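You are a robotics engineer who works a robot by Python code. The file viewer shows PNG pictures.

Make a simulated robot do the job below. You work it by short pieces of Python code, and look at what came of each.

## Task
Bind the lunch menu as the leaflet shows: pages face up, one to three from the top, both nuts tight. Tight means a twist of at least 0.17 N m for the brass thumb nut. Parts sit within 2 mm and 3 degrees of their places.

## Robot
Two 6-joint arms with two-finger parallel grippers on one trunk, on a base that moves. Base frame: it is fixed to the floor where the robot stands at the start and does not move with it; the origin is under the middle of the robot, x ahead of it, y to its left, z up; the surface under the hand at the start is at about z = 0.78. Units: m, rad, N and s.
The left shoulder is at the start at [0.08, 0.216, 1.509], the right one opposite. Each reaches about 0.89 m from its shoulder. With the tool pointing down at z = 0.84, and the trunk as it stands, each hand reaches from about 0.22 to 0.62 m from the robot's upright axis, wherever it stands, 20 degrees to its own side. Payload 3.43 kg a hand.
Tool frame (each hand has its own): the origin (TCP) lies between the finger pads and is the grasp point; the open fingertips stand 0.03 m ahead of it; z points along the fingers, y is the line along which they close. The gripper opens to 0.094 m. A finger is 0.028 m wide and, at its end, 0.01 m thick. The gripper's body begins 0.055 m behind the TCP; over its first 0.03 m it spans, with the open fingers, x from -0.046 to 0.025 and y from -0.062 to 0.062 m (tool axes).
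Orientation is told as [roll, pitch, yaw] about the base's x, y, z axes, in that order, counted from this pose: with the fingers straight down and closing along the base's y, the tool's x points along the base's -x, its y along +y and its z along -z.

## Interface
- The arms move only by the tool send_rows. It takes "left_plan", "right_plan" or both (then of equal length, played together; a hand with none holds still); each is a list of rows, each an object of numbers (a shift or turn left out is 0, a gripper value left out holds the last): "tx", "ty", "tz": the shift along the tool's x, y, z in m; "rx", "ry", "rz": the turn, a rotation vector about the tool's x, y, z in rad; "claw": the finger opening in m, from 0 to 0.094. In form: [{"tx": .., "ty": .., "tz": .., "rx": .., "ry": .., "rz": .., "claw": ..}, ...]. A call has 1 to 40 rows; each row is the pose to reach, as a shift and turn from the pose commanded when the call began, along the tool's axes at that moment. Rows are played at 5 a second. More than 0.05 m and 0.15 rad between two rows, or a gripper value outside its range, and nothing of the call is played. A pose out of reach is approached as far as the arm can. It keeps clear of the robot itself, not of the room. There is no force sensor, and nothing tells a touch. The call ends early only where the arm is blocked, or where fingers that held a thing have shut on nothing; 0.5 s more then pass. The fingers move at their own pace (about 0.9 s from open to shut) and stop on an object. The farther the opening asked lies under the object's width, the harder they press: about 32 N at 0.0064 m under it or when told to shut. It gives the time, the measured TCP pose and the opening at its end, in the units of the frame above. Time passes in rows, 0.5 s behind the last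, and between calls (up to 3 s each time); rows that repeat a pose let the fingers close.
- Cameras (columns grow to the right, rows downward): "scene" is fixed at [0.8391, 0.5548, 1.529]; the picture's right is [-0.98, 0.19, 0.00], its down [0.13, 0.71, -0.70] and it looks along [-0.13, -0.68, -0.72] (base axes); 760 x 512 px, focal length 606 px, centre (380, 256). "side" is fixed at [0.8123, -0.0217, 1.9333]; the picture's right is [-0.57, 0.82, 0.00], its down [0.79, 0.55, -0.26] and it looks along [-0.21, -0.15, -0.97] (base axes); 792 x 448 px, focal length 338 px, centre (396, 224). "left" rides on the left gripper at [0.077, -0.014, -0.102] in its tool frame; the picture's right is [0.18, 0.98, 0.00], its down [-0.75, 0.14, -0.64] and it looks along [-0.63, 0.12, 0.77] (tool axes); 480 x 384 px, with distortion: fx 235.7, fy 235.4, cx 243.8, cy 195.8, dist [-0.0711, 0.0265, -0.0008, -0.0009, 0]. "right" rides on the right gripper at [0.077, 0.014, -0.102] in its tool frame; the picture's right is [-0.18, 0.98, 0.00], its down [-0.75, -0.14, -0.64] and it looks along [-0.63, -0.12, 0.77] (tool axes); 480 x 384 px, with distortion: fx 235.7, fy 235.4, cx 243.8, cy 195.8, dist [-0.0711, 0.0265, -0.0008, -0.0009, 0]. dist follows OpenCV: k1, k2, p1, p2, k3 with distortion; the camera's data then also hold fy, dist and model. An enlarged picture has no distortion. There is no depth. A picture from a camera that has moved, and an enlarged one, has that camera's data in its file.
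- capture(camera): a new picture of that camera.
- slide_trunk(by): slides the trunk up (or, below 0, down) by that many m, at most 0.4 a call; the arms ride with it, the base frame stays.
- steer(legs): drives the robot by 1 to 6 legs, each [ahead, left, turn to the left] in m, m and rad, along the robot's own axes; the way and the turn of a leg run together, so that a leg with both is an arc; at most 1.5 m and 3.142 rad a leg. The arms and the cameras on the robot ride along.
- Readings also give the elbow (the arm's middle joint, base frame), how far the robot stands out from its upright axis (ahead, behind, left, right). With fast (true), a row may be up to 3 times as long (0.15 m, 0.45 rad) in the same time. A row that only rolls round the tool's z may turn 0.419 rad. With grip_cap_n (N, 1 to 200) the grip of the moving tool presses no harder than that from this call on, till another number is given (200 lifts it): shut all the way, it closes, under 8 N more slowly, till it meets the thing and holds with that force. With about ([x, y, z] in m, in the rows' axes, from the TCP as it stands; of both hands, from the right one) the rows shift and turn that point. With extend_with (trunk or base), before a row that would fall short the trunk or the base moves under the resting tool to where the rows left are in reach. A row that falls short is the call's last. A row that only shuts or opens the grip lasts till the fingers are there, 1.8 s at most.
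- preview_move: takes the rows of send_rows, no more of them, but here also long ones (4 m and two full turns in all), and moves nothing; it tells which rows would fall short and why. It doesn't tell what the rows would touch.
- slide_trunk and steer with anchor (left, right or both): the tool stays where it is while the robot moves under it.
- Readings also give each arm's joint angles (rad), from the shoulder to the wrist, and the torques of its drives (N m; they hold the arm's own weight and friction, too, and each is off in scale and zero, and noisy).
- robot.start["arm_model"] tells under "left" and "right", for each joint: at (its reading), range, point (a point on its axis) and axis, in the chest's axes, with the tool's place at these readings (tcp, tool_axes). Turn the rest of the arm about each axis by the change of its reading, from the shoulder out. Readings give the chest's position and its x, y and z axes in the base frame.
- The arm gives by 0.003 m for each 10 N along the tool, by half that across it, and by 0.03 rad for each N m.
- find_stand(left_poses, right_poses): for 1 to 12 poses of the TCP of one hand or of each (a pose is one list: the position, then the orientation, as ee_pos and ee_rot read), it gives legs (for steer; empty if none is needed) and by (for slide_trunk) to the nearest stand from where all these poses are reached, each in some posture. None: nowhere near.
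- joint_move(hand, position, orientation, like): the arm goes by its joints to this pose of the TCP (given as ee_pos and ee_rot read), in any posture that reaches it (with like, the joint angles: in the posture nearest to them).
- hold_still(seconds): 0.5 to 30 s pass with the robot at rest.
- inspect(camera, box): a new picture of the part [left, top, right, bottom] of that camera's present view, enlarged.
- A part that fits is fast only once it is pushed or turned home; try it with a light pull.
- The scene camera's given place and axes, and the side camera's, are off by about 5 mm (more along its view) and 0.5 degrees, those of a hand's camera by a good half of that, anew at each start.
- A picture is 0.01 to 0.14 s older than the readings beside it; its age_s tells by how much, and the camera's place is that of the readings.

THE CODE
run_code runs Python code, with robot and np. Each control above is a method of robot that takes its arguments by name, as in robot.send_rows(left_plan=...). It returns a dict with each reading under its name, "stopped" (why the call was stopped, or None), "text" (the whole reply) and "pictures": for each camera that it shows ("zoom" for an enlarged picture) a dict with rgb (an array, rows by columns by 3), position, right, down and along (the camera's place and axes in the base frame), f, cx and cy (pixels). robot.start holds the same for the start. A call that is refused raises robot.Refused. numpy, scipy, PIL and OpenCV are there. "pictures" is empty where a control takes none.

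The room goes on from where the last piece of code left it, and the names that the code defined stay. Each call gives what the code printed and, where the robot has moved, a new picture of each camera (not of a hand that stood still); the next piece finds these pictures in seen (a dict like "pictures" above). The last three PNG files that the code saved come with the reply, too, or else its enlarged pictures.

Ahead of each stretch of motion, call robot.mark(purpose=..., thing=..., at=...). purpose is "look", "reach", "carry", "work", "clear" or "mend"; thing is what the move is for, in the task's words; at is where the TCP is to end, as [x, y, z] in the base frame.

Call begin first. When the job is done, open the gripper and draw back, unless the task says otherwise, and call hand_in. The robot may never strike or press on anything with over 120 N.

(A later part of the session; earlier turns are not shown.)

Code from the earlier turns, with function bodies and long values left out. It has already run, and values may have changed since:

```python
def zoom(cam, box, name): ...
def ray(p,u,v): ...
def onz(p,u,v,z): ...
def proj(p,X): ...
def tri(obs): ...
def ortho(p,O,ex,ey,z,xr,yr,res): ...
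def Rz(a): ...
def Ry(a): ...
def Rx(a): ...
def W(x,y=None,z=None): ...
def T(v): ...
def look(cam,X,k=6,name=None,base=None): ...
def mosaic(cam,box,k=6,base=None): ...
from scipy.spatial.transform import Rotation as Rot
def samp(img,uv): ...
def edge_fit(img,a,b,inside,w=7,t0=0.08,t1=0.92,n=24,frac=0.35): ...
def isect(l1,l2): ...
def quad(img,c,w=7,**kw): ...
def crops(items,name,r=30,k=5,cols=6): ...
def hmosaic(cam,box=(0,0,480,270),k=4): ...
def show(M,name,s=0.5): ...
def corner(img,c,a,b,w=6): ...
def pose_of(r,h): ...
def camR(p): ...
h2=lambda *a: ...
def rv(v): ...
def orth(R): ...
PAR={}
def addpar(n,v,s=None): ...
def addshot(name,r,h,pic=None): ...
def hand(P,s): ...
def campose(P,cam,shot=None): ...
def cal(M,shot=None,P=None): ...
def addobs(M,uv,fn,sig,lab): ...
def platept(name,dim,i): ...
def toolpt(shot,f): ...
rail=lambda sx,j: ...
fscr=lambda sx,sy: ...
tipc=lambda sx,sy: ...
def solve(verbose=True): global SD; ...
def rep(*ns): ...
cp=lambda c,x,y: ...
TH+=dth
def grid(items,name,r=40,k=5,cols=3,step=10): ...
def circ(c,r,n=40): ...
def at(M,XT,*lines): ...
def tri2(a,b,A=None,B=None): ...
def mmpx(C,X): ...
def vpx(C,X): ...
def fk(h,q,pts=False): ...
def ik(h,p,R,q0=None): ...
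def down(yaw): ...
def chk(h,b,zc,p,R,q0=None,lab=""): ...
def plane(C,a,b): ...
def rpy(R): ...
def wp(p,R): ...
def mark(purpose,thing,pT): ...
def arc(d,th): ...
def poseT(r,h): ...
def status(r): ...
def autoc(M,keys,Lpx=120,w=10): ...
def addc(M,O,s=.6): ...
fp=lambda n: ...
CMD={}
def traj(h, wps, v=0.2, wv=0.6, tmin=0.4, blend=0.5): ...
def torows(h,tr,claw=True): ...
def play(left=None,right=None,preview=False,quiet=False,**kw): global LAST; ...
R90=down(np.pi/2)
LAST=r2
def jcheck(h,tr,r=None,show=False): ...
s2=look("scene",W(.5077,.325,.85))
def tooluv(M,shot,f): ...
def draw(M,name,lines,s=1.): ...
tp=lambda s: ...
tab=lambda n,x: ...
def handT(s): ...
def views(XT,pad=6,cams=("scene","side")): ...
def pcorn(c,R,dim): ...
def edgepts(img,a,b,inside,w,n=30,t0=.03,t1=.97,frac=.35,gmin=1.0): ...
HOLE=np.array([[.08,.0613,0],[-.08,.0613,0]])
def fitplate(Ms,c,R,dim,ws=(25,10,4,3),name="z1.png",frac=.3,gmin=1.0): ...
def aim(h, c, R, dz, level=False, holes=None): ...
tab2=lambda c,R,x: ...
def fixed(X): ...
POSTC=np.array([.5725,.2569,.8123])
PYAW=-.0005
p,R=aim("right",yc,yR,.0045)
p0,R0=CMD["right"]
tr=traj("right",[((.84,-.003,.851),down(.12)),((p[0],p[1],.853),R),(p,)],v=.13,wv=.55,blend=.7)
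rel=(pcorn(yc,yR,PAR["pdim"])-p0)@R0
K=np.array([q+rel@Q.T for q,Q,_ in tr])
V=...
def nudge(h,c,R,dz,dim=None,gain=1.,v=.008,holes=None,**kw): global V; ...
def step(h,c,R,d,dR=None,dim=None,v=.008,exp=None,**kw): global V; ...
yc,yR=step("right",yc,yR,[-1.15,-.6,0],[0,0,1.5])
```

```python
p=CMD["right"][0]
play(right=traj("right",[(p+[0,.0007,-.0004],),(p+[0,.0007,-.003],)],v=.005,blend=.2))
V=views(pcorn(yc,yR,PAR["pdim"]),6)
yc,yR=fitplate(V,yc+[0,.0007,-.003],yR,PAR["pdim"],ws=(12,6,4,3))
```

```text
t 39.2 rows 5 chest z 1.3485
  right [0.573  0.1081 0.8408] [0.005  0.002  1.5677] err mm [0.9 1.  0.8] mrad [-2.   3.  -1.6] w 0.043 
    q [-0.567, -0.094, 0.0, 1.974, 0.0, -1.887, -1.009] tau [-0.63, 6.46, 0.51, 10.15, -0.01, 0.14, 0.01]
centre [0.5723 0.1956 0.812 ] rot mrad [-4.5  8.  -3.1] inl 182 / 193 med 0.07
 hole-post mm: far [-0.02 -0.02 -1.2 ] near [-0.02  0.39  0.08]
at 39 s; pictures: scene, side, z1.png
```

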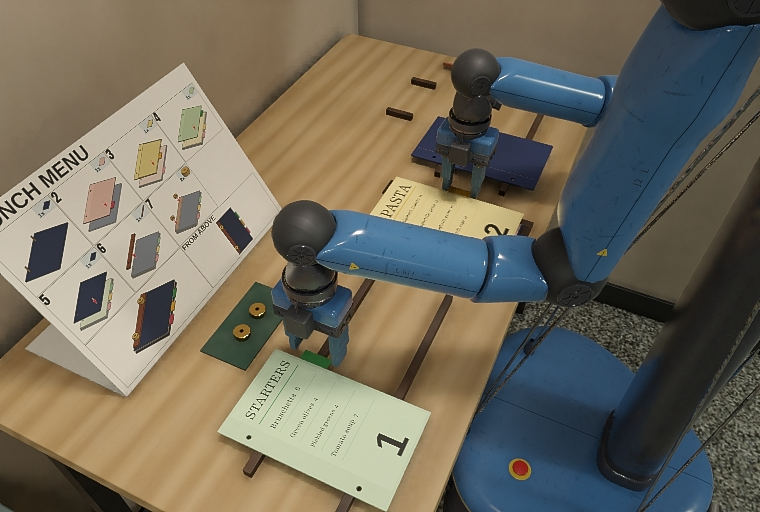

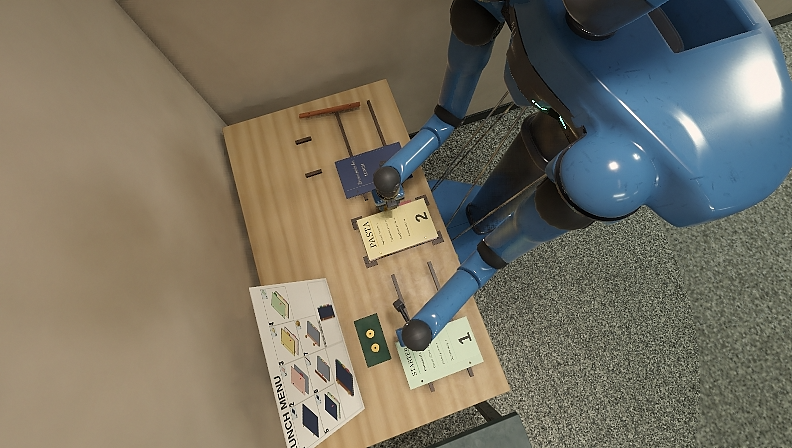

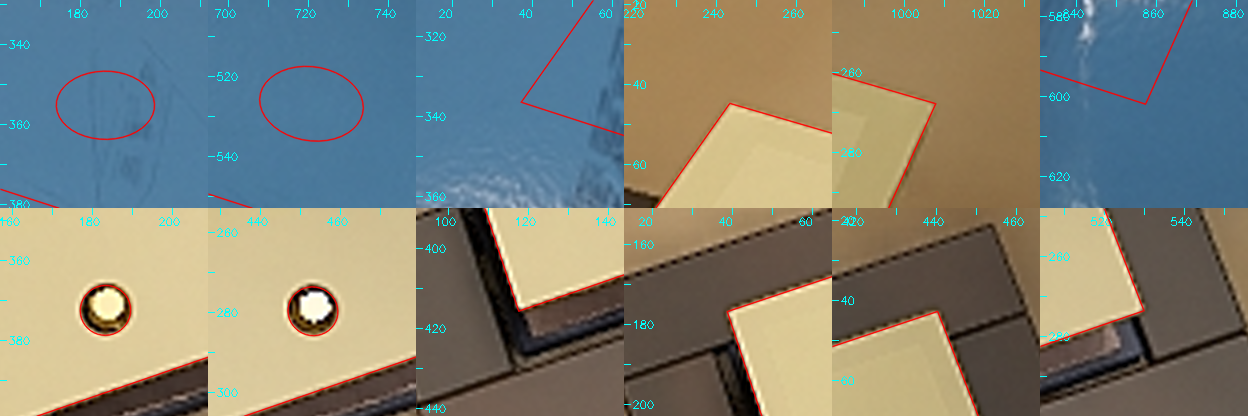

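```python
p,R=CMD["right"];p=p+[0,-.0001,-.021]
play(right=traj("right",[(p,)],v=.02,blend=.3))
V=views(pcorn(yc-[0,0,.02],yR,PAR["pdim"]),6)
yc,yR=fitplate(V,yc+[0,0,-.021],yR,PAR["pdim"],ws=(12,6,4,3),name=None)
if yc[2]<.795:
    mark("clear","page 2 (yellow)",(.62,-.12,.862))
    play(right=[(p,R,.054)])
    tr=traj("right",[((p[0],p[1],.858),),((.62,-.12,.862),R90,.024)])
    if jcheck("right",tr): r8=play(right=tr)
    V=views(pcorn(PAR["green"][:3],np.eye(3),PAR["pdim"]),6)
    gc,gR=fitplate(V,PAR["green"][:3],np.eye(3),PAR["pdim"],ws=(12,6,4,3),name=None)
    ML3=hmosaic("left",(0,0,460,230));addshot("L3",r8,"left",ML3);ML3["shot"]="L3"
    draw(ML3,"z1.png",tp("L3")+[tab2(gc,gR,.06)],.65)
```

```text
t 41.1 rows 7 chest z 1.3485
  right [0.572  0.107  0.8183] [-0.001   0.002   1.5677] err mm [-0.1 -0.  -0.7] mrad [-2.  -3.  -1.6] w 0.043 
    q [-0.567, -0.106, 0.0, 1.916, -0.002, -1.81, -1.009] tau [-0.46, 5.9, 0.25, 9.67, 0.09, -0.03, 0.01]
centre [0.5724 0.1952 0.7898] rot mrad [-0.7  2.5 -2.2] inl 175 / 185 med 0.07
 hole-post mm: far [ -0.    -0.31 -22.78] near [ -0.    -0.04 -22.37]
t 42.0 rows 1 chest z 1.3485
  right [0.5716 0.1066 0.818 ] [-0.001   0.002   1.5677] err mm [-0.5 -0.4 -1. ] mrad [-2.  -3.  -1.6] w 0.0539 
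    q [-0.567, -0.11, 0.0, 1.918, -0.002, -1.808, -1.009] tau [-0.15, 7.27, 0.47, 9.11, 0.15, -0.12, -0.06]
right min [-0.566 -0.14   1.941  0.    -1.948 -1.762] max [ 0.182 -0.07   2.079  0.001 -1.836 -1.012] err 0.0
t 44.3 rows 10 chest z 1.3485
  right [ 0.6187 -0.1199  0.8642] [0.     0.     1.5697] err mm [-1.3  0.1  2.2] mrad [-0.   0.  -1.1] w 0.0246 
    q [0.18, -0.072, 0.0, 2.023, 0.0, -1.948, -1.758] tau [-1.03, 6.68, 0.46, 9.28, -0.16, 0.25, 0.04]
centre [0.5793 0.6132 0.795 ] rot mrad [ 1.3 -0.5  0.2] inl 210 / 222 med 0.1
 hole-post mm: far [  6.78 417.91 -17.16] near [  6.78 417.79 -17.25]
at 44 s; pictures: scene, right, side, z1.png
```

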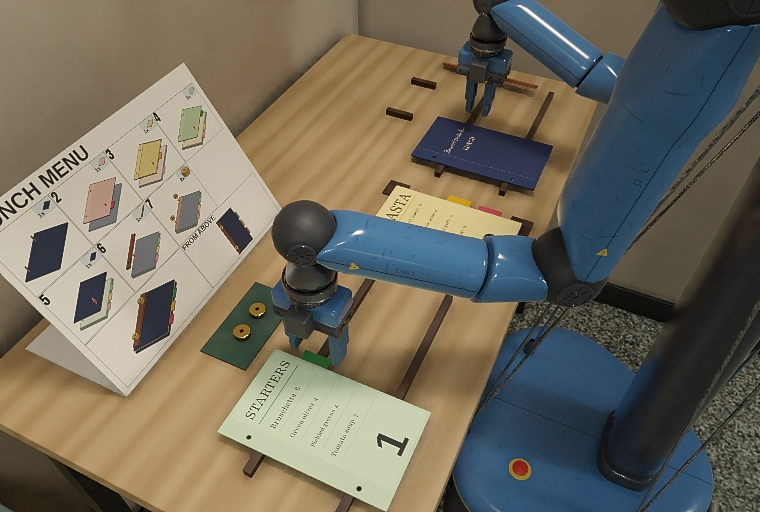

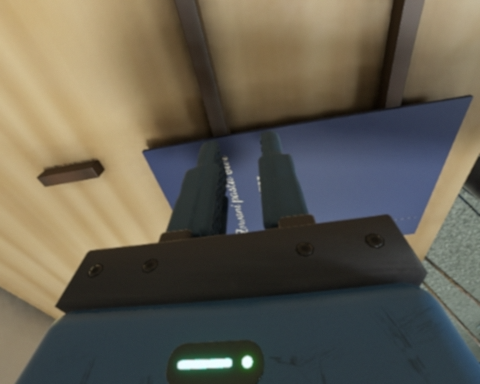

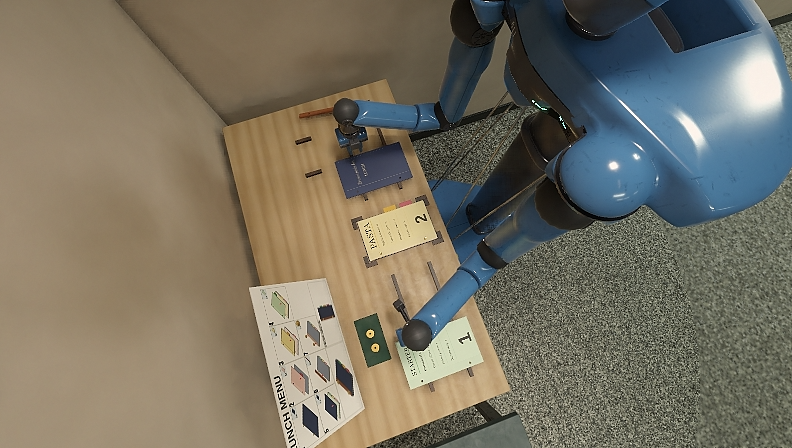

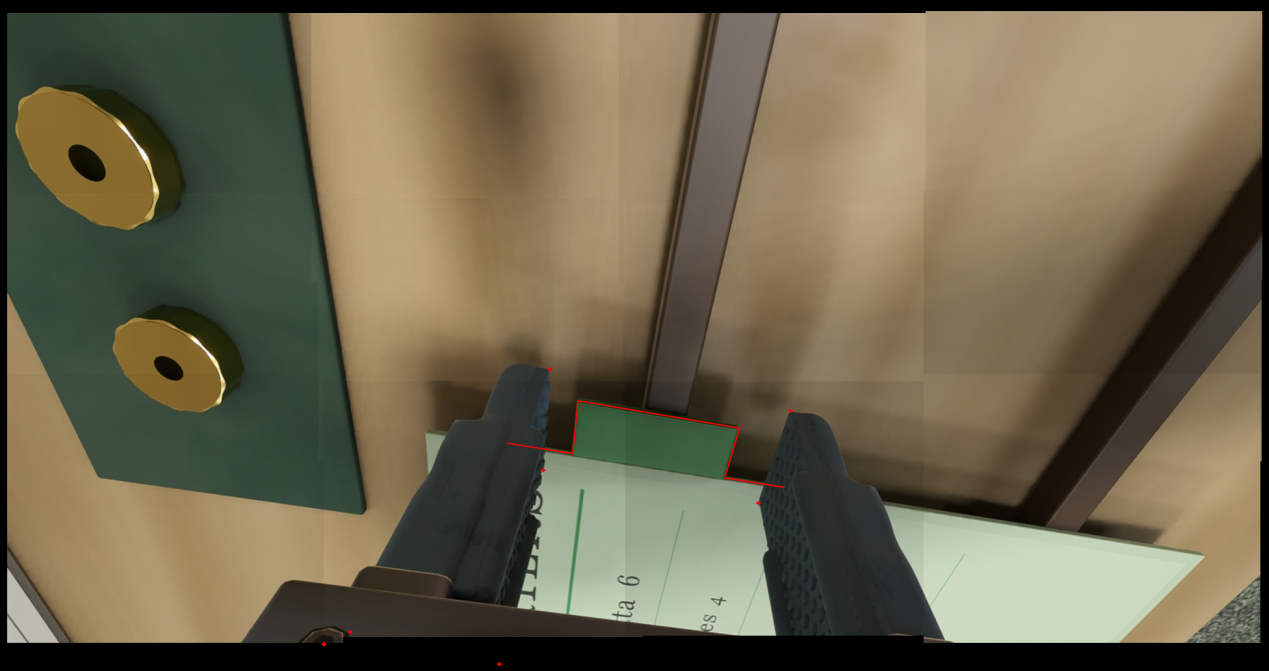

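```python
t,R=handT("L3");print(t,(T(tab2(gc,gR,.06))-t)@R)
p=CMD["left"][0].copy();p[2]=.821
mark("reach","page 1 (green)",p)
tr=traj("left",[(p,)],v=.05,blend=.4)
r=play(left=tr+[(p,R90,.036)])
if .041<r["left_gripper_width"]<.045:
    q,R=aim("left",gc,gR,.005);mark("carry","page 1 (green)",(q[0],q[1],.818))
    tr=traj("left",[(p+[0,0,.025],),(p+[0,-.08,.031],),((q[0],q[1],.852),R),(q,)],v=.14,blend=.6)
    if jcheck("left",tr):
        play(left=tr)
        c0=POSTC+[0,-.0615,.005]
        V=views(pcorn(c0,np.eye(3),PAR["pdim"]),6);show(V[0],"z2.png",.8)
        gc,gR=fitplate(V,c0,np.eye(3),PAR["pdim"],ws=(12,6,4,3))
```

```text
[0.6384 0.5245 0.8382] [[-0.0162  0.0392  0.0432]
 [-0.0162  0.0212  0.0433]
 [ 0.0003  0.0212  0.0433]
 [ 0.0004 -0.0228  0.0433]
 [-0.0161 -0.0228  0.0433]
 [-0.0161 -0.0408  0.0433]]
t 46.7 rows 5 chest z 1.3485
  left [0.6383 0.5268 0.8211] [-0.002  -0.002   1.5727] err mm [-0.9  1.2  0.1] mrad [ 2.  -2.   1.9] w 0.0432 
    q [0.447, 0.028, 0.0, 1.777, 0.0, -1.803, 1.133] tau [-0.99, 7.97, -0.04, 9.8, -0.13, -0.03, 0.05]
left min [-0.676 -0.055  1.662 -0.    -1.915  1.135] max [ 0.445  0.18   1.97   0.    -1.823  2.256] err 0.0
t 51.0 rows 20 chest z 1.3485
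  left [0.6336 0.1072 0.8428] [-0.002   0.      1.5727] err mm [ 1.3 -0.5 -0.4] mrad [ 0.  -2.   2.6] w 0.0432 
    q [-0.675, 0.183, 0.0, 1.66, -0.002, -1.84, 2.255] tau [-0.21, 9.9, -0.04, 10.34, -0.06, -0.21, 0.06]
centre [0.5737 0.1947 0.8186] rot mrad [-1.3  0.6 -5.2] inl 165 / 200 med 0.13
 hole-post mm: far [ 1.54 -1.09  6.22] near [ 1.54 -0.33  6.31]
at 51 s; pictures: scene, left, side, z2.png, z1.png
```

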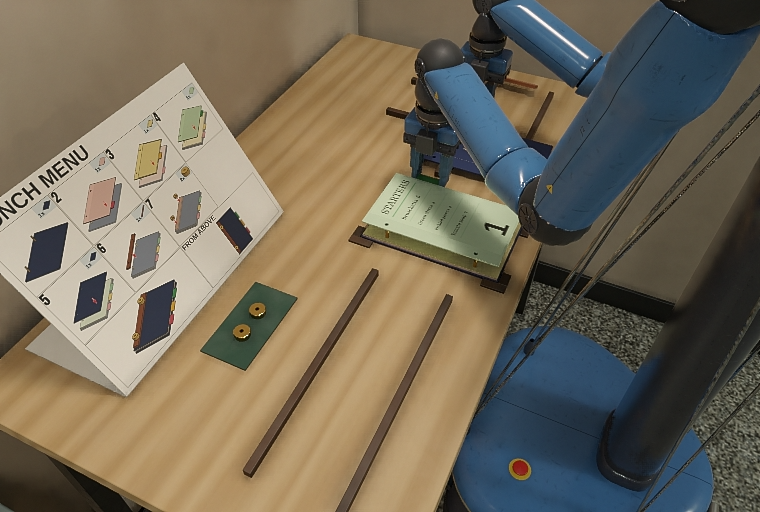

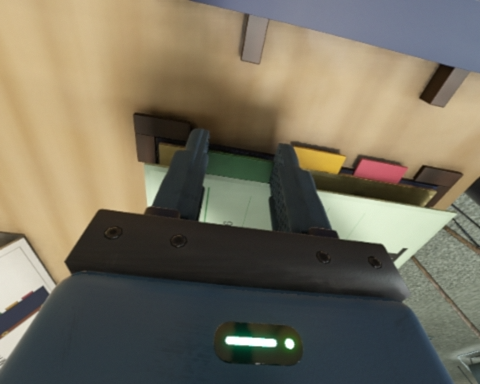

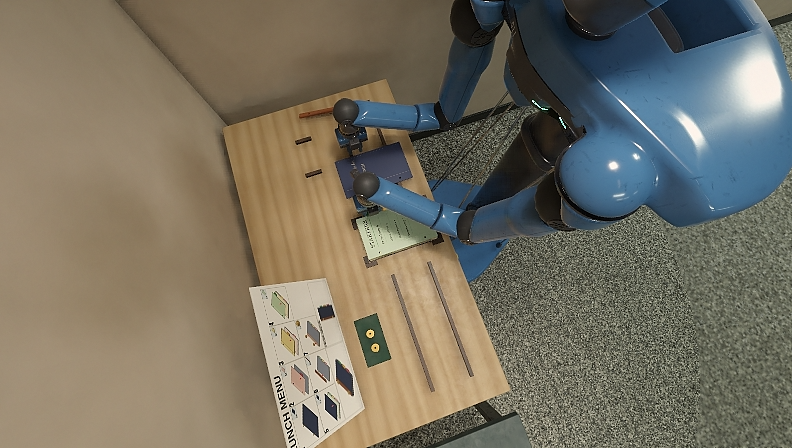

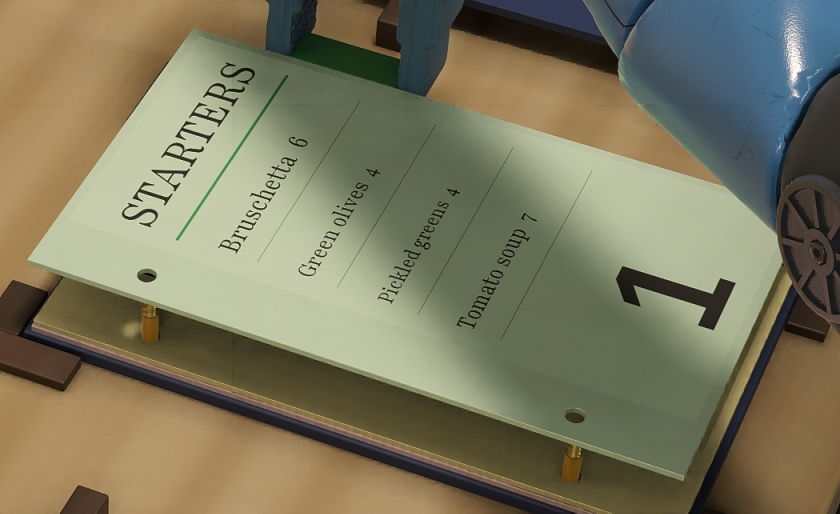

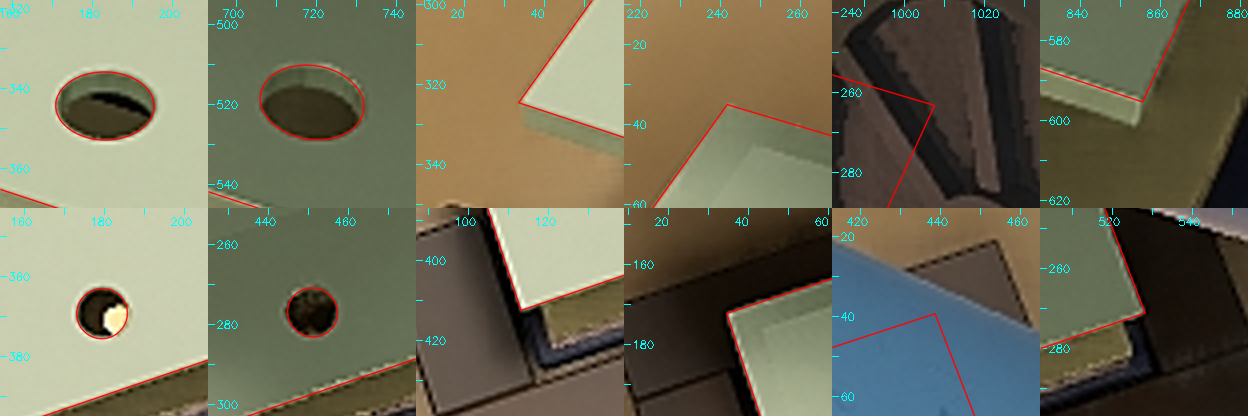

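```python
gc,gR=step("left",gc,gR,[-.84,.95,-3.],[0,0,4.7])
```

```text
t 52.0 rows 4 chest z 1.3485
  left [0.6317 0.1098 0.8386] [-0.002   0.      1.5727] err mm [ 0.2  1.2 -1.6] mrad [ 0.  -2.  -2.1] w 0.0432 
    q [-0.675, 0.176, 0.0, 1.655, -0.002, -1.829, 2.253] tau [0.03, 10.91, -0.5, 9.81, -0.03, -0.07, 0.02]
centre [0.572  0.1965 0.8146] rot mrad [-0.7  1.5 -5. ] inl 168 / 198 med 0.13
 hole-post mm: far [-0.18  0.69  2.09] near [-0.18  1.42  2.33]
at 52 s; pictures: scene, left, side, z1.png
```

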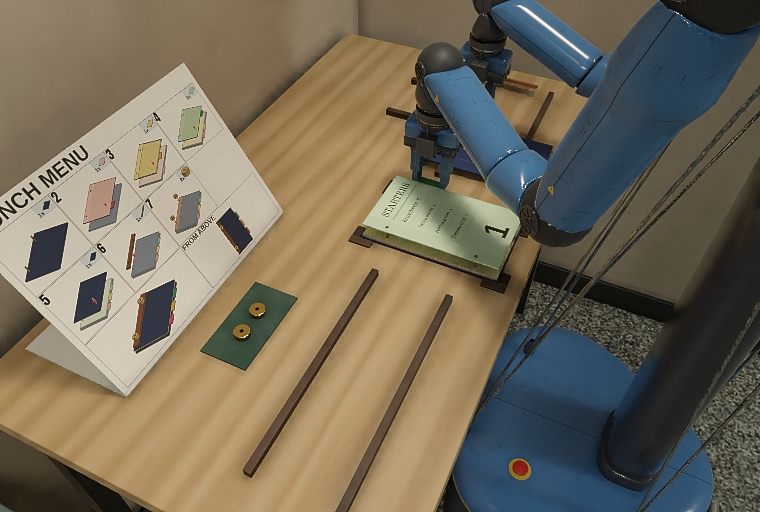

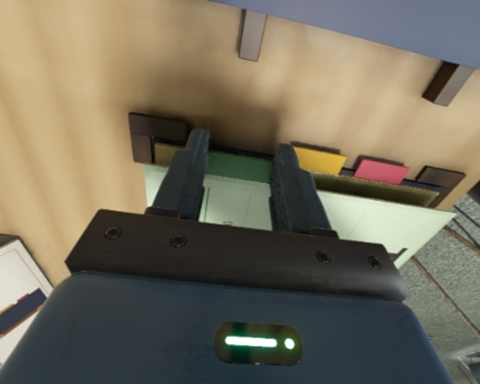

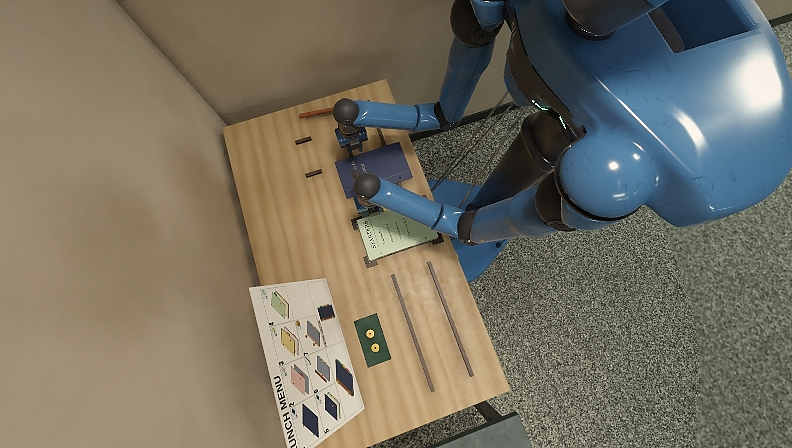

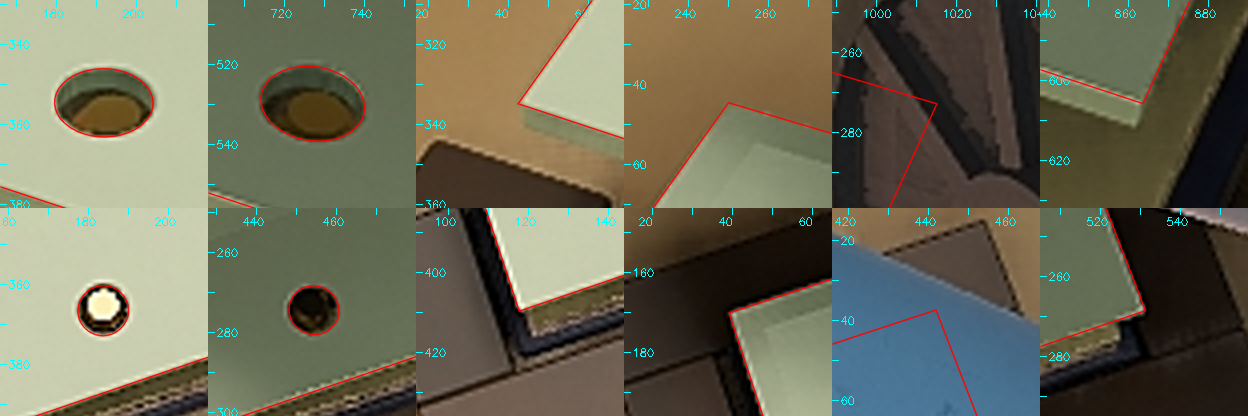

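```python
gc,gR=step("left",gc,gR,[.4,-.7,-1.2],[0,0,3.])
```

```text
t 52.9 rows 3 chest z 1.3485
  left [0.632  0.1082 0.8377] [-0.002   0.002   1.5777] err mm [ 0.2  0.3 -1.3] mrad [-2.  -2.  -0.1] w 0.0432 
    q [-0.677, 0.176, 0.0, 1.651, -0.002, -1.824, 2.262] tau [-0.26, 10.54, -0.89, 10.48, -0.11, -0.02, 0.07]
centre [0.5719 0.1951 0.8133] rot mrad [-1.5  1.4  1.1] inl 171 / 198 med 0.12
 hole-post mm: far [-0.72 -0.12  0.83] near [-0.72 -0.38  1.05]
at 53 s; pictures: scene, side, z1.png
```

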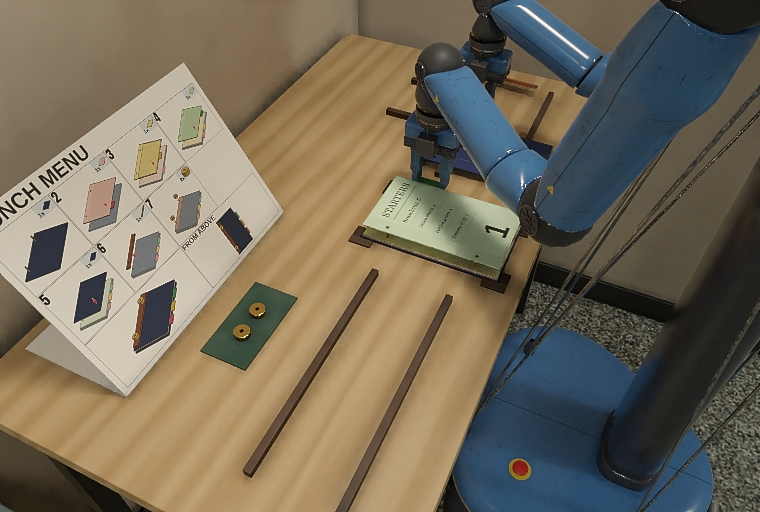

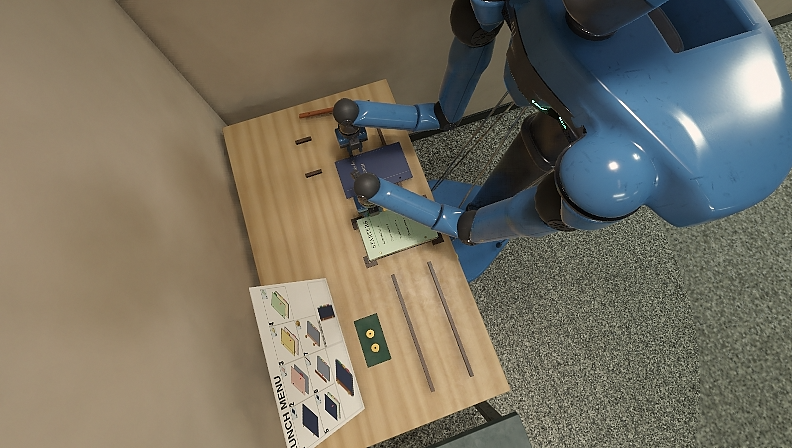

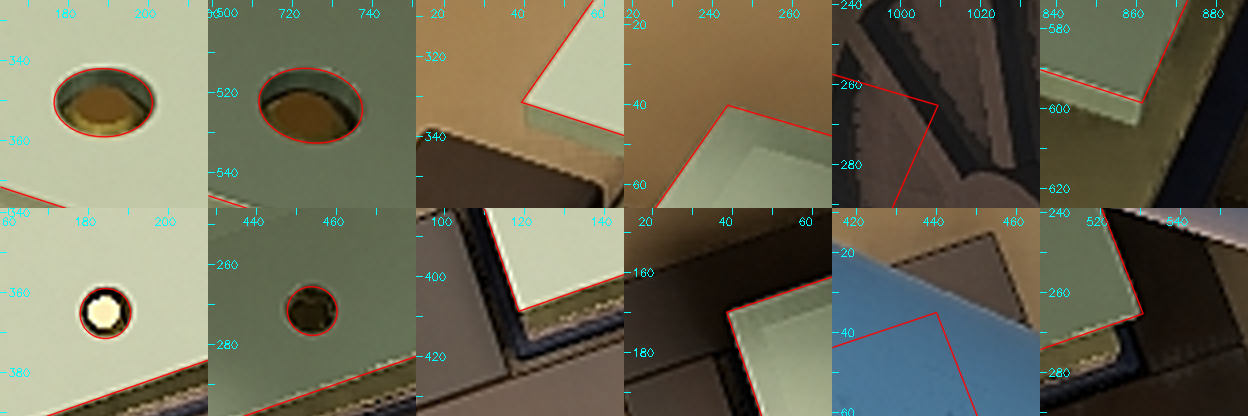

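```python
p=CMD["left"][0]
play(left=traj("left",[(p+[.0005,.0002,-.0006],),(p+[.0005,.0002,-.004],)],v=.008,blend=.2))
V=views(pcorn(gc,gR,PAR["pdim"]),6)
gc,gR=fitplate(V,gc+[0.0005,0,-.004],gR,PAR["pdim"],ws=(12,6,4,3),name=None)
if gc[2]<.8105 and abs(gR[2,1])<.012:
    p=CMD["left"][0]+[0,0,.7922-gc[2]]
    play(left=traj("left",[(p,)],v=.02,blend=.3))
    c0=np.array([gc[0],gc[1],.792]);V=views(pcorn(c0,gR,PAR["pdim"]),6);show(V[0],"z2.png",.8)
    gc,gR=fitplate(V,c0,gR,PAR["pdim"],ws=(6,4,3))
```

```text
t 54.1 rows 4 chest z 1.3485
  left [0.6339 0.1086 0.8346] [-0.003   0.      1.5807] err mm [ 1.5  0.4 -0.4] mrad [ 0.  -3.   2.9] w 0.0432 
    q [-0.674, 0.178, 0.0, 1.635, -0.002, -1.813, 2.262] tau [-0.05, 9.6, -0.91, 10.1, -0.18, -0.01, 0.09]
centre [0.5728 0.1952 0.8095] rot mrad [-0.5  2.2  2.7] inl 172 / 202 med 0.12
 hole-post mm: far [ 0.08  0.01 -2.99] near [ 0.08 -0.51 -2.64]
t 55.7 rows 6 chest z 1.3485
  left [0.6327 0.1088 0.8164] [-0.      0.001   1.5797] err mm [ 0.3  0.7 -1.3] mrad [-1.  -0.   1.9] w 0.0432 
    q [-0.675, 0.173, 0.0, 1.588, -0.002, -1.761, 2.262] tau [0.0, 10.5, -0.53, 9.5, -0.21, -0.09, 0.2]
centre [0.572  0.1946 0.7921] rot mrad [0.3 1.1 2.8] inl 176 / 206 med 0.12
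 hole-post mm: far [ -0.7   -0.57 -20.24] near [ -0.7   -1.11 -20.05]
at 56 s; pictures: scene, left, side, z2.png, z1.png
```

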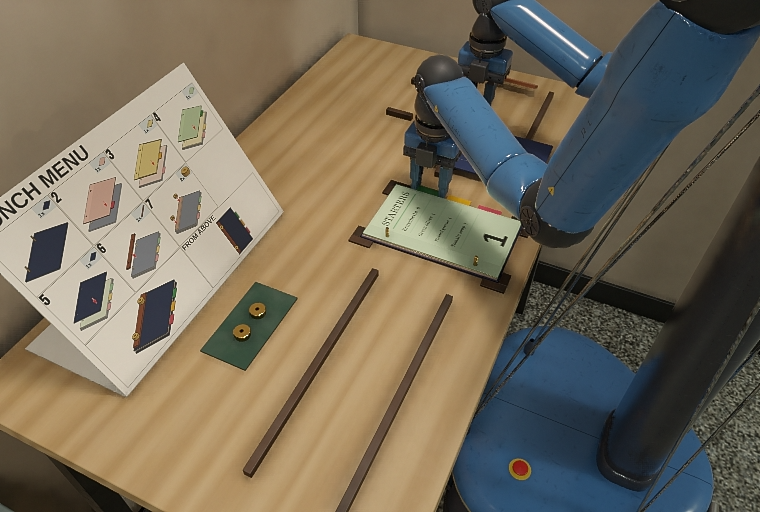

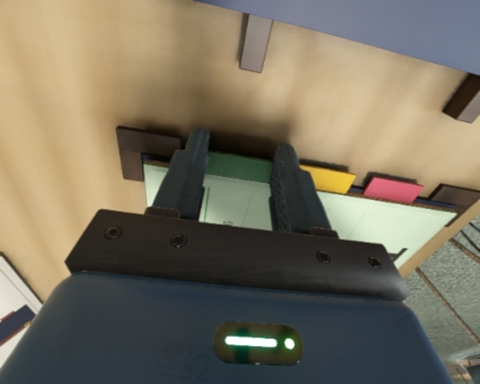

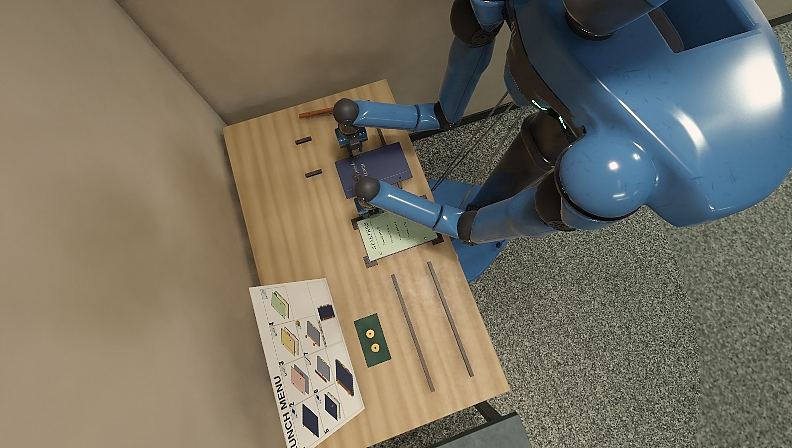

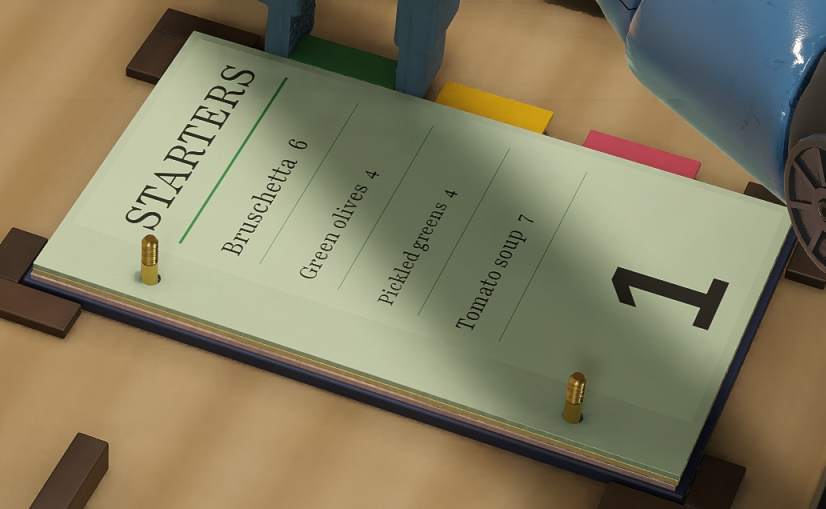

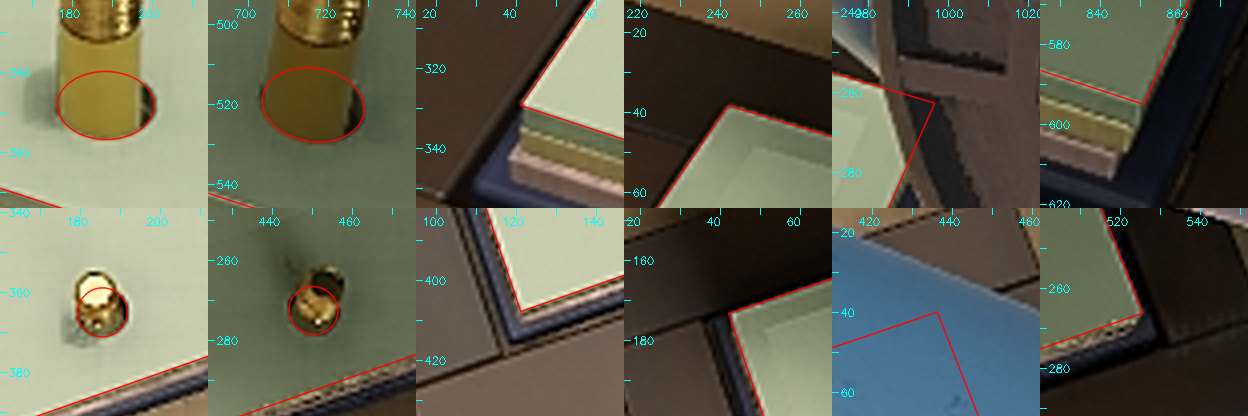

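```python
p,R=CMD["left"]
mark("clear","page 1 (green)",(.61,.49,.862))
play(left=[(p,R,.050)])
tr=traj("left",[((p[0],p[1],.860),),((.61,.49,.862),R90,.042)])
if jcheck("left",tr): r9=play(left=tr)
t,Rh=hand(PAR,"L2");C=cal(s2)
for uv in[(338,527),(300,520),(285,500),(292,403),(270,385),(275,310),(283,210),(347,430),(375,418),(388,225)]:
    o,d=ray(C,*np.array(uv)/1.6);o=Rh.T@(o-t);d=Rh.T@d;X=o+d*(-.0135-o[0])/d[0];print(uv,"thick",round(-X[1]-.0285,4),"from tip",round(.03-X[2],4))
def Hor(pitch,yaw=0): return Rz(yaw)@Ry(pitch)@Ry(-np.pi/2)@R90
print(Hor(0))
for xb in(-.02,-.06):
    q=np.array([0,-.3,0,1.3,0,.5,-1.57])
    for lab,pp in[("pre",(.405,-.043,.81)),("grasp",(.445,-.043,.803)),("lift",(.445,-.043,.83)),("mid",(.44,.07,.83)),("over",(.439,.195,.83)),("place",(.439,.195,.806)),("out",(.40,.195,.81))]:
        q=chk("right",(xb,.165),1.3485,pp,Hor(.05),q,lab)
```

```text
t 56.5 rows 1 chest z 1.3485
  left [0.6328 0.1088 0.8161] [-0.      0.001   1.5797] err mm [ 0.5  0.6 -1.6] mrad [-1.  -0.   1.9] w 0.05 
    q [-0.675, 0.173, 0.0, 1.588, -0.002, -1.759, 2.262] tau [-0.64, 10.9, -0.79, 9.86, -0.11, -0.08, 0.08]
left min [-0.676 -0.108  1.615 -0.    -1.948  1.196] max [ 0.384  0.173  2.054  0.    -1.788  2.263] err 0.0
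t 59.9 rows 14 chest z 1.3485
  left [0.6082 0.491  0.8606] [ 0.003  -0.004   1.5667] err mm [-1.8  1.  -1.4] mrad [ 4.   3.  -4.1] w 0.0409 
    q [0.382, -0.059, 0.0, 2.004, -0.005, -1.946, 1.192] tau [-0.77, 6.07, -0.56, 10.0, -0.21, -0.06, 0.15]
(338, 527) thick 0.0007 from tip 0.0003
(300, 520) thick 0.0074 from tip -0.0012
(285, 500) thick 0.0103 from tip 0.0025
(292, 403) thick 0.0105 from tip 0.0261
(270, 385) thick 0.0145 from tip 0.0286
(275, 310) thick 0.0147 from tip 0.0462
(283, 210) thick 0.0148 from tip 0.0691
(347, 430) thick 0.0008 from tip 0.0241
(375, 418) thick -0.0036 from tip 0.0291
(388, 225) thick -0.0025 from tip 0.0733
[[-0. -0.  1.]
 [-1.  0.  0.]
 [-0. -1. -0.]]
pre          r [-0.05 -0.44  1.51  0.12  0.45 -1.68] err 0.0 elbow [-0.06 -0.06  1.  ]
grasp        r [-0.04 -0.33  1.42  0.1   0.44 -1.66] err 0.0 elbow [-0.02 -0.05  0.99]
lift         r [-0.04 -0.37  1.54  0.12  0.35 -1.68] err 0.0 elbow [-0.04 -0.05  1.  ]
mid          r [-0.6  -0.29  1.49  1.15  0.67 -2.59] err 0.0 elbow [ 0.   -0.09  0.99]
over         r [-0.95 -0.06  1.28  1.39  0.98 -2.75] err 0.0 elbow [ 0.07 -0.04  0.98]
place        r [-0.95 -0.02  1.15  1.33  1.   -2.64] err 0.0 elbow [ 0.08 -0.03  0.99]
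out          r [-1.07 -0.09  1.23  1.4   1.09 -2.69] err 0.0 elbow [ 0.06 -0.05  0.98]
pre          r [-0.04 -0.34  1.45  0.1   0.41 -1.66] err 0.0 elbow [-0.07 -0.05  0.99]
grasp        r [-0.03 -0.23  1.34  0.09  0.41 -1.65] err 0.0 elbow [-0.03 -0.05  0.99]
lift         r [-0.03 -0.27  1.47  0.11  0.32 -1.67] err 0.0 elbow [-0.04 -0.05  0.99]
mid          r [-0.51 -0.2   1.42  1.08  0.58 -2.55] err 0.0 elbow [-0.01 -0.07  0.99]
over         r [-0.85  0.01  1.2   1.33  0.89 -2.71] err 0.0 elbow [ 0.05 -0.02  0.99]
place        r [-0.85  0.05  1.06  1.26  0.91 -2.6 ] err 0.0 elbow [ 0.06 -0.01  0.99]
out          r [-0.95 -0.02  1.17  1.34  0.99 -2.66] err 0.0 elbow [ 0.04 -0.03  0.99]
at 60 s; pictures: scene, left, side
```

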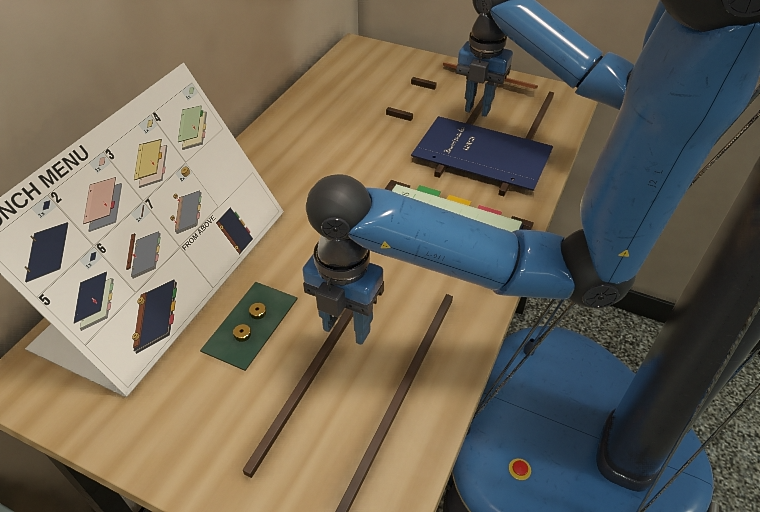

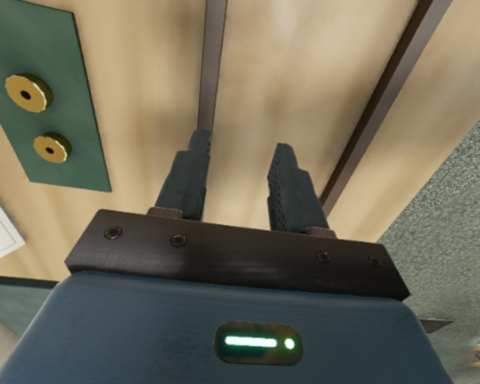

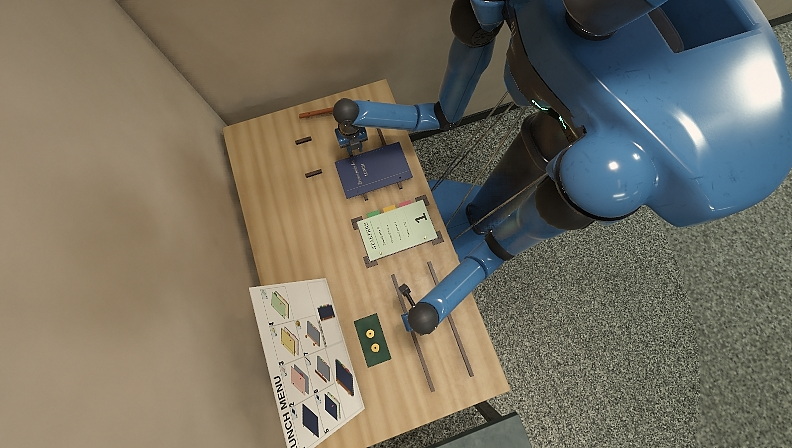

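```python
def drive(xb,yb,r=None):
    global LAST
    r=r or LAST;b=T([*r["robot x, y, heading"][:2],0]);c=T(r["chest position"]);b=(b+c)/2;b[2]=0;hd=r["robot x, y, heading"][2]-TH
    d=Rz(-hd)@(np.array([xb,yb,0])-b)
    r2=robot.steer(legs=[arc(d,0.)]);LAST=r2;status(r2)
    b2=(T([*r2["robot x, y, heading"][:2],0])+T(r2["chest position"]))/2;b2[2]=0;dh=r2["robot x, y, heading"][2]-TH-hd
    for h in CMD:
        p,R=CMD[h];CMD[h]=(b2+Rz(dh)@(p-b),Rz(dh)@R);t,Rm=poseT(r2,h)
        print(h,"cmd",CMD[h][0],"err",((t-CMD[h][0])*1000).round(1),(Rot.from_matrix(Rm@CMD[h][1].T).as_rotvec()*1000).round(1))
    return r2
mark("reach","front cover",(.445,-.043,.803))
r10=drive(-.05,.21)
c0=PAR["cover"][:3]
V=views(np.vstack([pcorn(c0,np.eye(3),PAR["cdim"]),pcorn(gc,gR,PAR["bdim"]),[PAR["postF"]]]),6);show(V[0],"z2.png",.7)
cc,cR=fitplate(V,c0,np.eye(3),PAR["cdim"],ws=(12,6,4,3),frac=.15,gmin=.5)
gc,gR=fitplate(V,gc,gR,PAR["pdim"],ws=(4,3),name=None)
grid([at(M,PAR[n],circ(PAR[n],.002)) for M in V for n in("postF","postN")],"z3.png",r=20,k=8,cols=4)
```

```text
t 62.0 stopped None base [-0.0456  0.2098] -0.0073 chest [-0.0406  0.2095  1.3491]
  left [0.3412 0.5427 0.859 ] [ 0.005  -0.004   1.5637] w 0.0409 q [0.382, -0.061, 0.0, 2.004, -0.005, -1.946, 1.192] tau [-1.14, 6.87, -0.15, 9.79, -0.26, -0.23, 0.14]
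  right [ 0.3486 -0.0675  0.8616] [0.001  0.002  1.5667] w 0.0246 q [0.18, -0.072, 0.0, 2.023, -0.002, -1.948, -1.758] tau [-0.51, 6.89, 0.12, 9.29, 0.04, -0.11, -0.05]
left cmd [0.3396 0.5445 0.862 ] err [ 1.6 -1.7 -3. ] [ 4.   5.  -9.1]
right cmd [ 0.3508 -0.0655  0.862 ] err [-2.2 -2.  -0.4] [-2.   1.  -6.1]
centre [ 0.5785 -0.0432  0.7966] rot mrad [-1.   0.8 -0.3] inl 204 / 240 med 0.11
 hole-post mm: far [   6.05 -238.62  -15.87] near [   6.05 -238.65  -15.74]
centre [0.5719 0.1946 0.7921] rot mrad [0.4 1.1 2.5] inl 235 / 240 med 0.08
 hole-post mm: far [ -0.72  -0.52 -20.22] near [ -0.72  -1.   -20.05]
at 62 s; pictures: scene, right, left, side, z2.png, z1.png, z3.png
```

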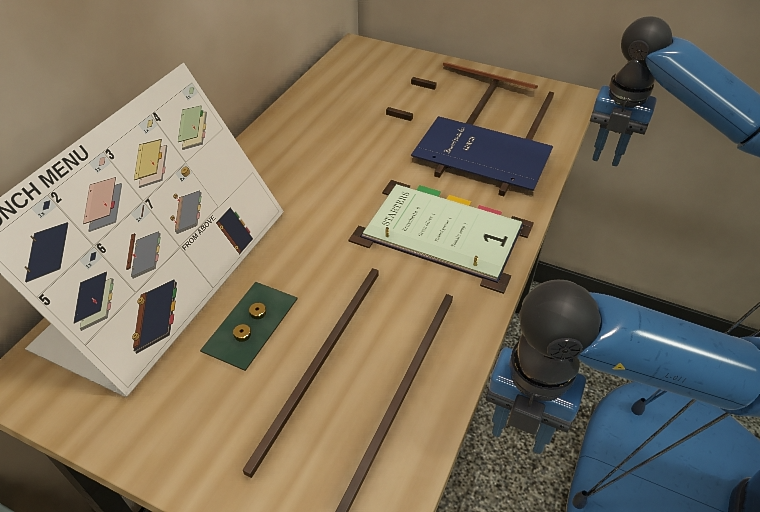

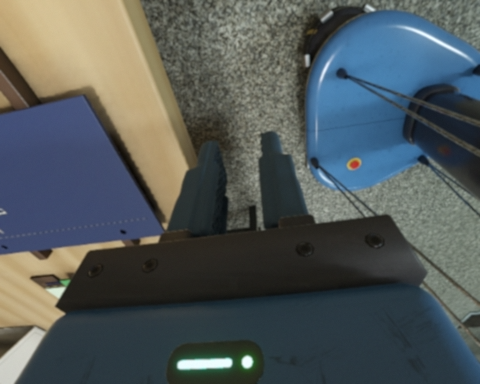

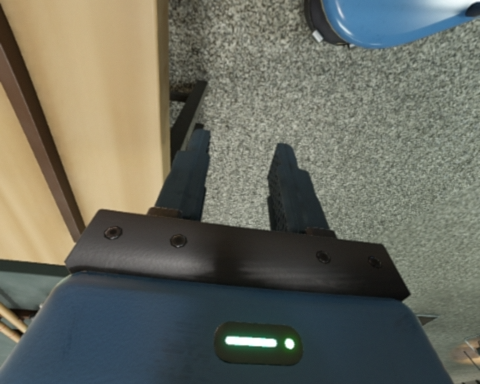

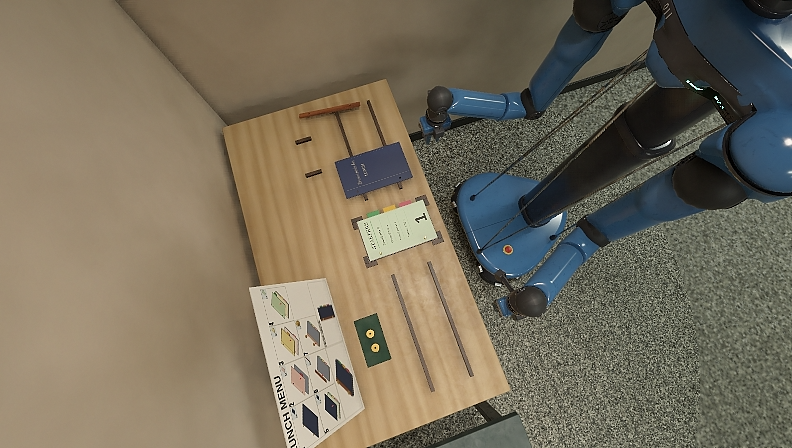

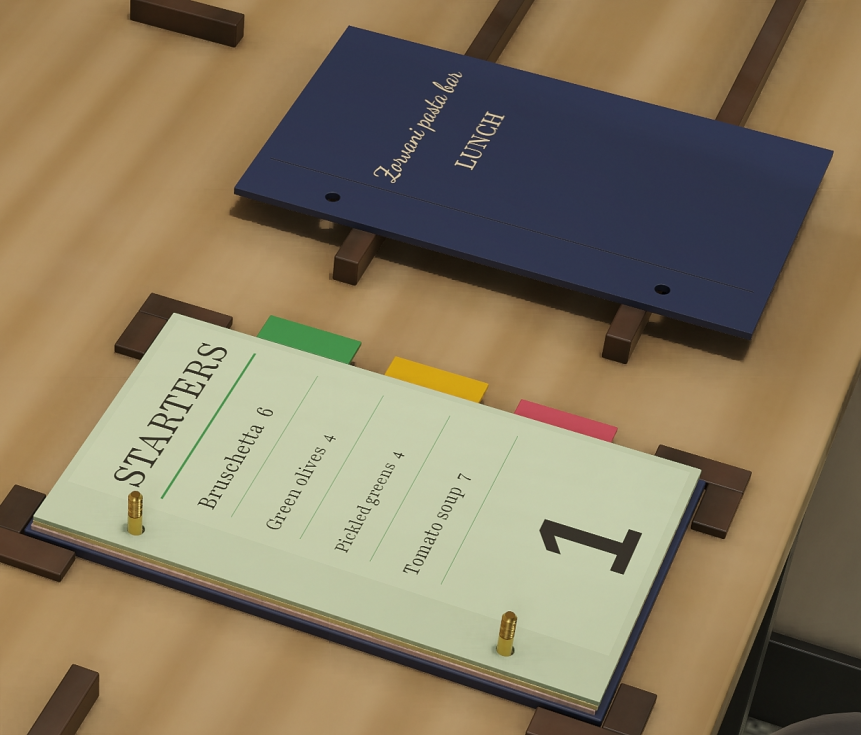

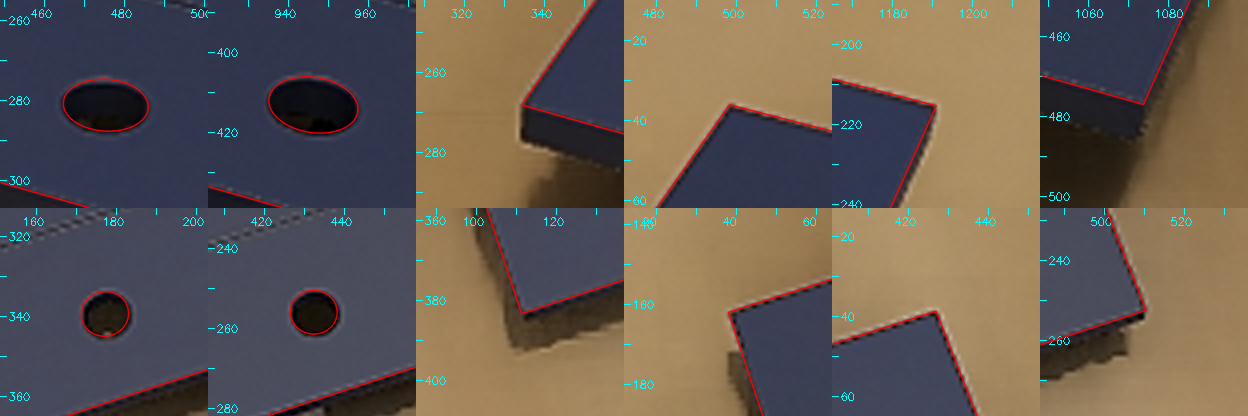

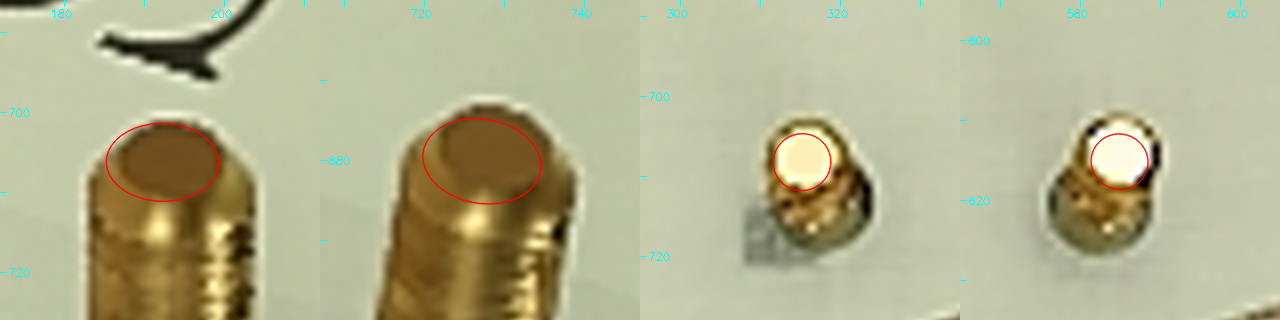

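```python
def setposts(F,N):
    global POSTC,PYAW
    POSTC=(F+N)/2;POSTC[2]=.8123;PYAW=np.arctan2(*(F-N)[[1,0]])
    PAR["postF"]=POSTC+Rz(PYAW)@[.08,0,0];PAR["postN"]=POSTC-Rz(PYAW)@[.08,0,0];print("posts",F,N,POSTC,PYAW)
setposts(tri2((193.2,705.6),(315.5,707.6),*V)[0],tri2((728.3,878.6),(585.6,713.8-100),*V)[0])
b=np.array([-.043,.21,0])
for h in CMD: CMD[h]=(b+Rz(-.005)@(CMD[h][0]-b),Rz(-.005)@CMD[h][1])
c=T(r10["chest position"]);Rb=Rz(-.011)
pre=np.array([.400,-.043,.822])
q1,e=ik("right",Rb.T@(pre-c),Rb.T@Hor(.13),np.array([0,-.3,0,1.3,0,.5,-1.57]));q0=np.array(r10["right_joint angles"]);print(q0,q1,e)
jt=[]
for s in np.linspace(0,1,11):
    t,R=fk("right",q0+(q1-q0)*s);t=Rb@t+c;R=Rb@R;print(round(s,1),t,"tip",t+R@[0,.022,.03],t+R@[0,-.022,.03],"z",R[:,2])
```

```text
posts [0.6523 0.2566 0.8124] [0.4921 0.2565 0.8127] [0.5722 0.2565 0.8123] 0.0007718450713184462
[ 0.18  -0.072  0.     2.023 -0.002 -1.948 -1.758] [ 0.2111 -0.4245  0.      1.6042 -0.7203  0.3372 -0.9082] 2.1651077284461437e-14
0.0 [ 0.3509 -0.068   0.8637] tip [ 0.329  -0.068   0.8337] [ 0.373  -0.0682  0.8338] z [ 0.0029 -0.0025 -1.    ]
0.1 [ 0.3709 -0.0878  0.8425] tip [ 0.3534 -0.0887  0.8097] [ 0.3967 -0.0931  0.8162] z [ 0.1363 -0.1012 -0.9855]
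0.2 [ 0.3881 -0.1073  0.8271] tip [ 0.3753 -0.1099  0.7922] [ 0.4167 -0.1168  0.8054] z [ 0.2648 -0.2005 -0.9432]
0.3 [ 0.4025 -0.1242  0.8172] tip [ 0.3949 -0.1289  0.7811] [ 0.4334 -0.1367  0.8008] z [ 0.3887 -0.2887 -0.875 ]
0.4 [ 0.4141 -0.136   0.8123] tip [ 0.4119 -0.1431  0.7758] [ 0.4468 -0.1503  0.8017] z [ 0.5081 -0.3551 -0.7847]
0.5 [ 0.4229 -0.1412  0.8112] tip [ 0.4264 -0.1501  0.7753] [ 0.4569 -0.1557  0.8065] z [ 0.6225 -0.3907 -0.6781]
0.6 [ 0.4285 -0.1382  0.8127] tip [ 0.4376 -0.1482  0.778 ] [ 0.4632 -0.1516  0.8136] z [ 0.7296 -0.3891 -0.5623]
0.7 [ 0.4301 -0.1265  0.8155] tip [ 0.4447 -0.1363  0.7827] [ 0.4651 -0.1375  0.8216] z [ 0.8259 -0.3472 -0.4442]
0.8 [ 0.4268 -0.1061  0.8184] tip [ 0.4464 -0.1142  0.7879] [ 0.4615 -0.1139  0.8292] z [ 0.9059 -0.2652 -0.3301]
0.9 [ 0.4171 -0.0777  0.8207] tip [ 0.441  -0.0826  0.7925] [ 0.4511 -0.0817  0.8354] z [ 0.9633 -0.1471 -0.2246]
1.0 [ 0.4   -0.043  0.822] tip [ 0.4269 -0.043   0.7963] [ 0.4326 -0.043   0.8399] z [ 0.9916 -0.     -0.1296]
at 62 s; pictures: none, as the robot has not moved
```

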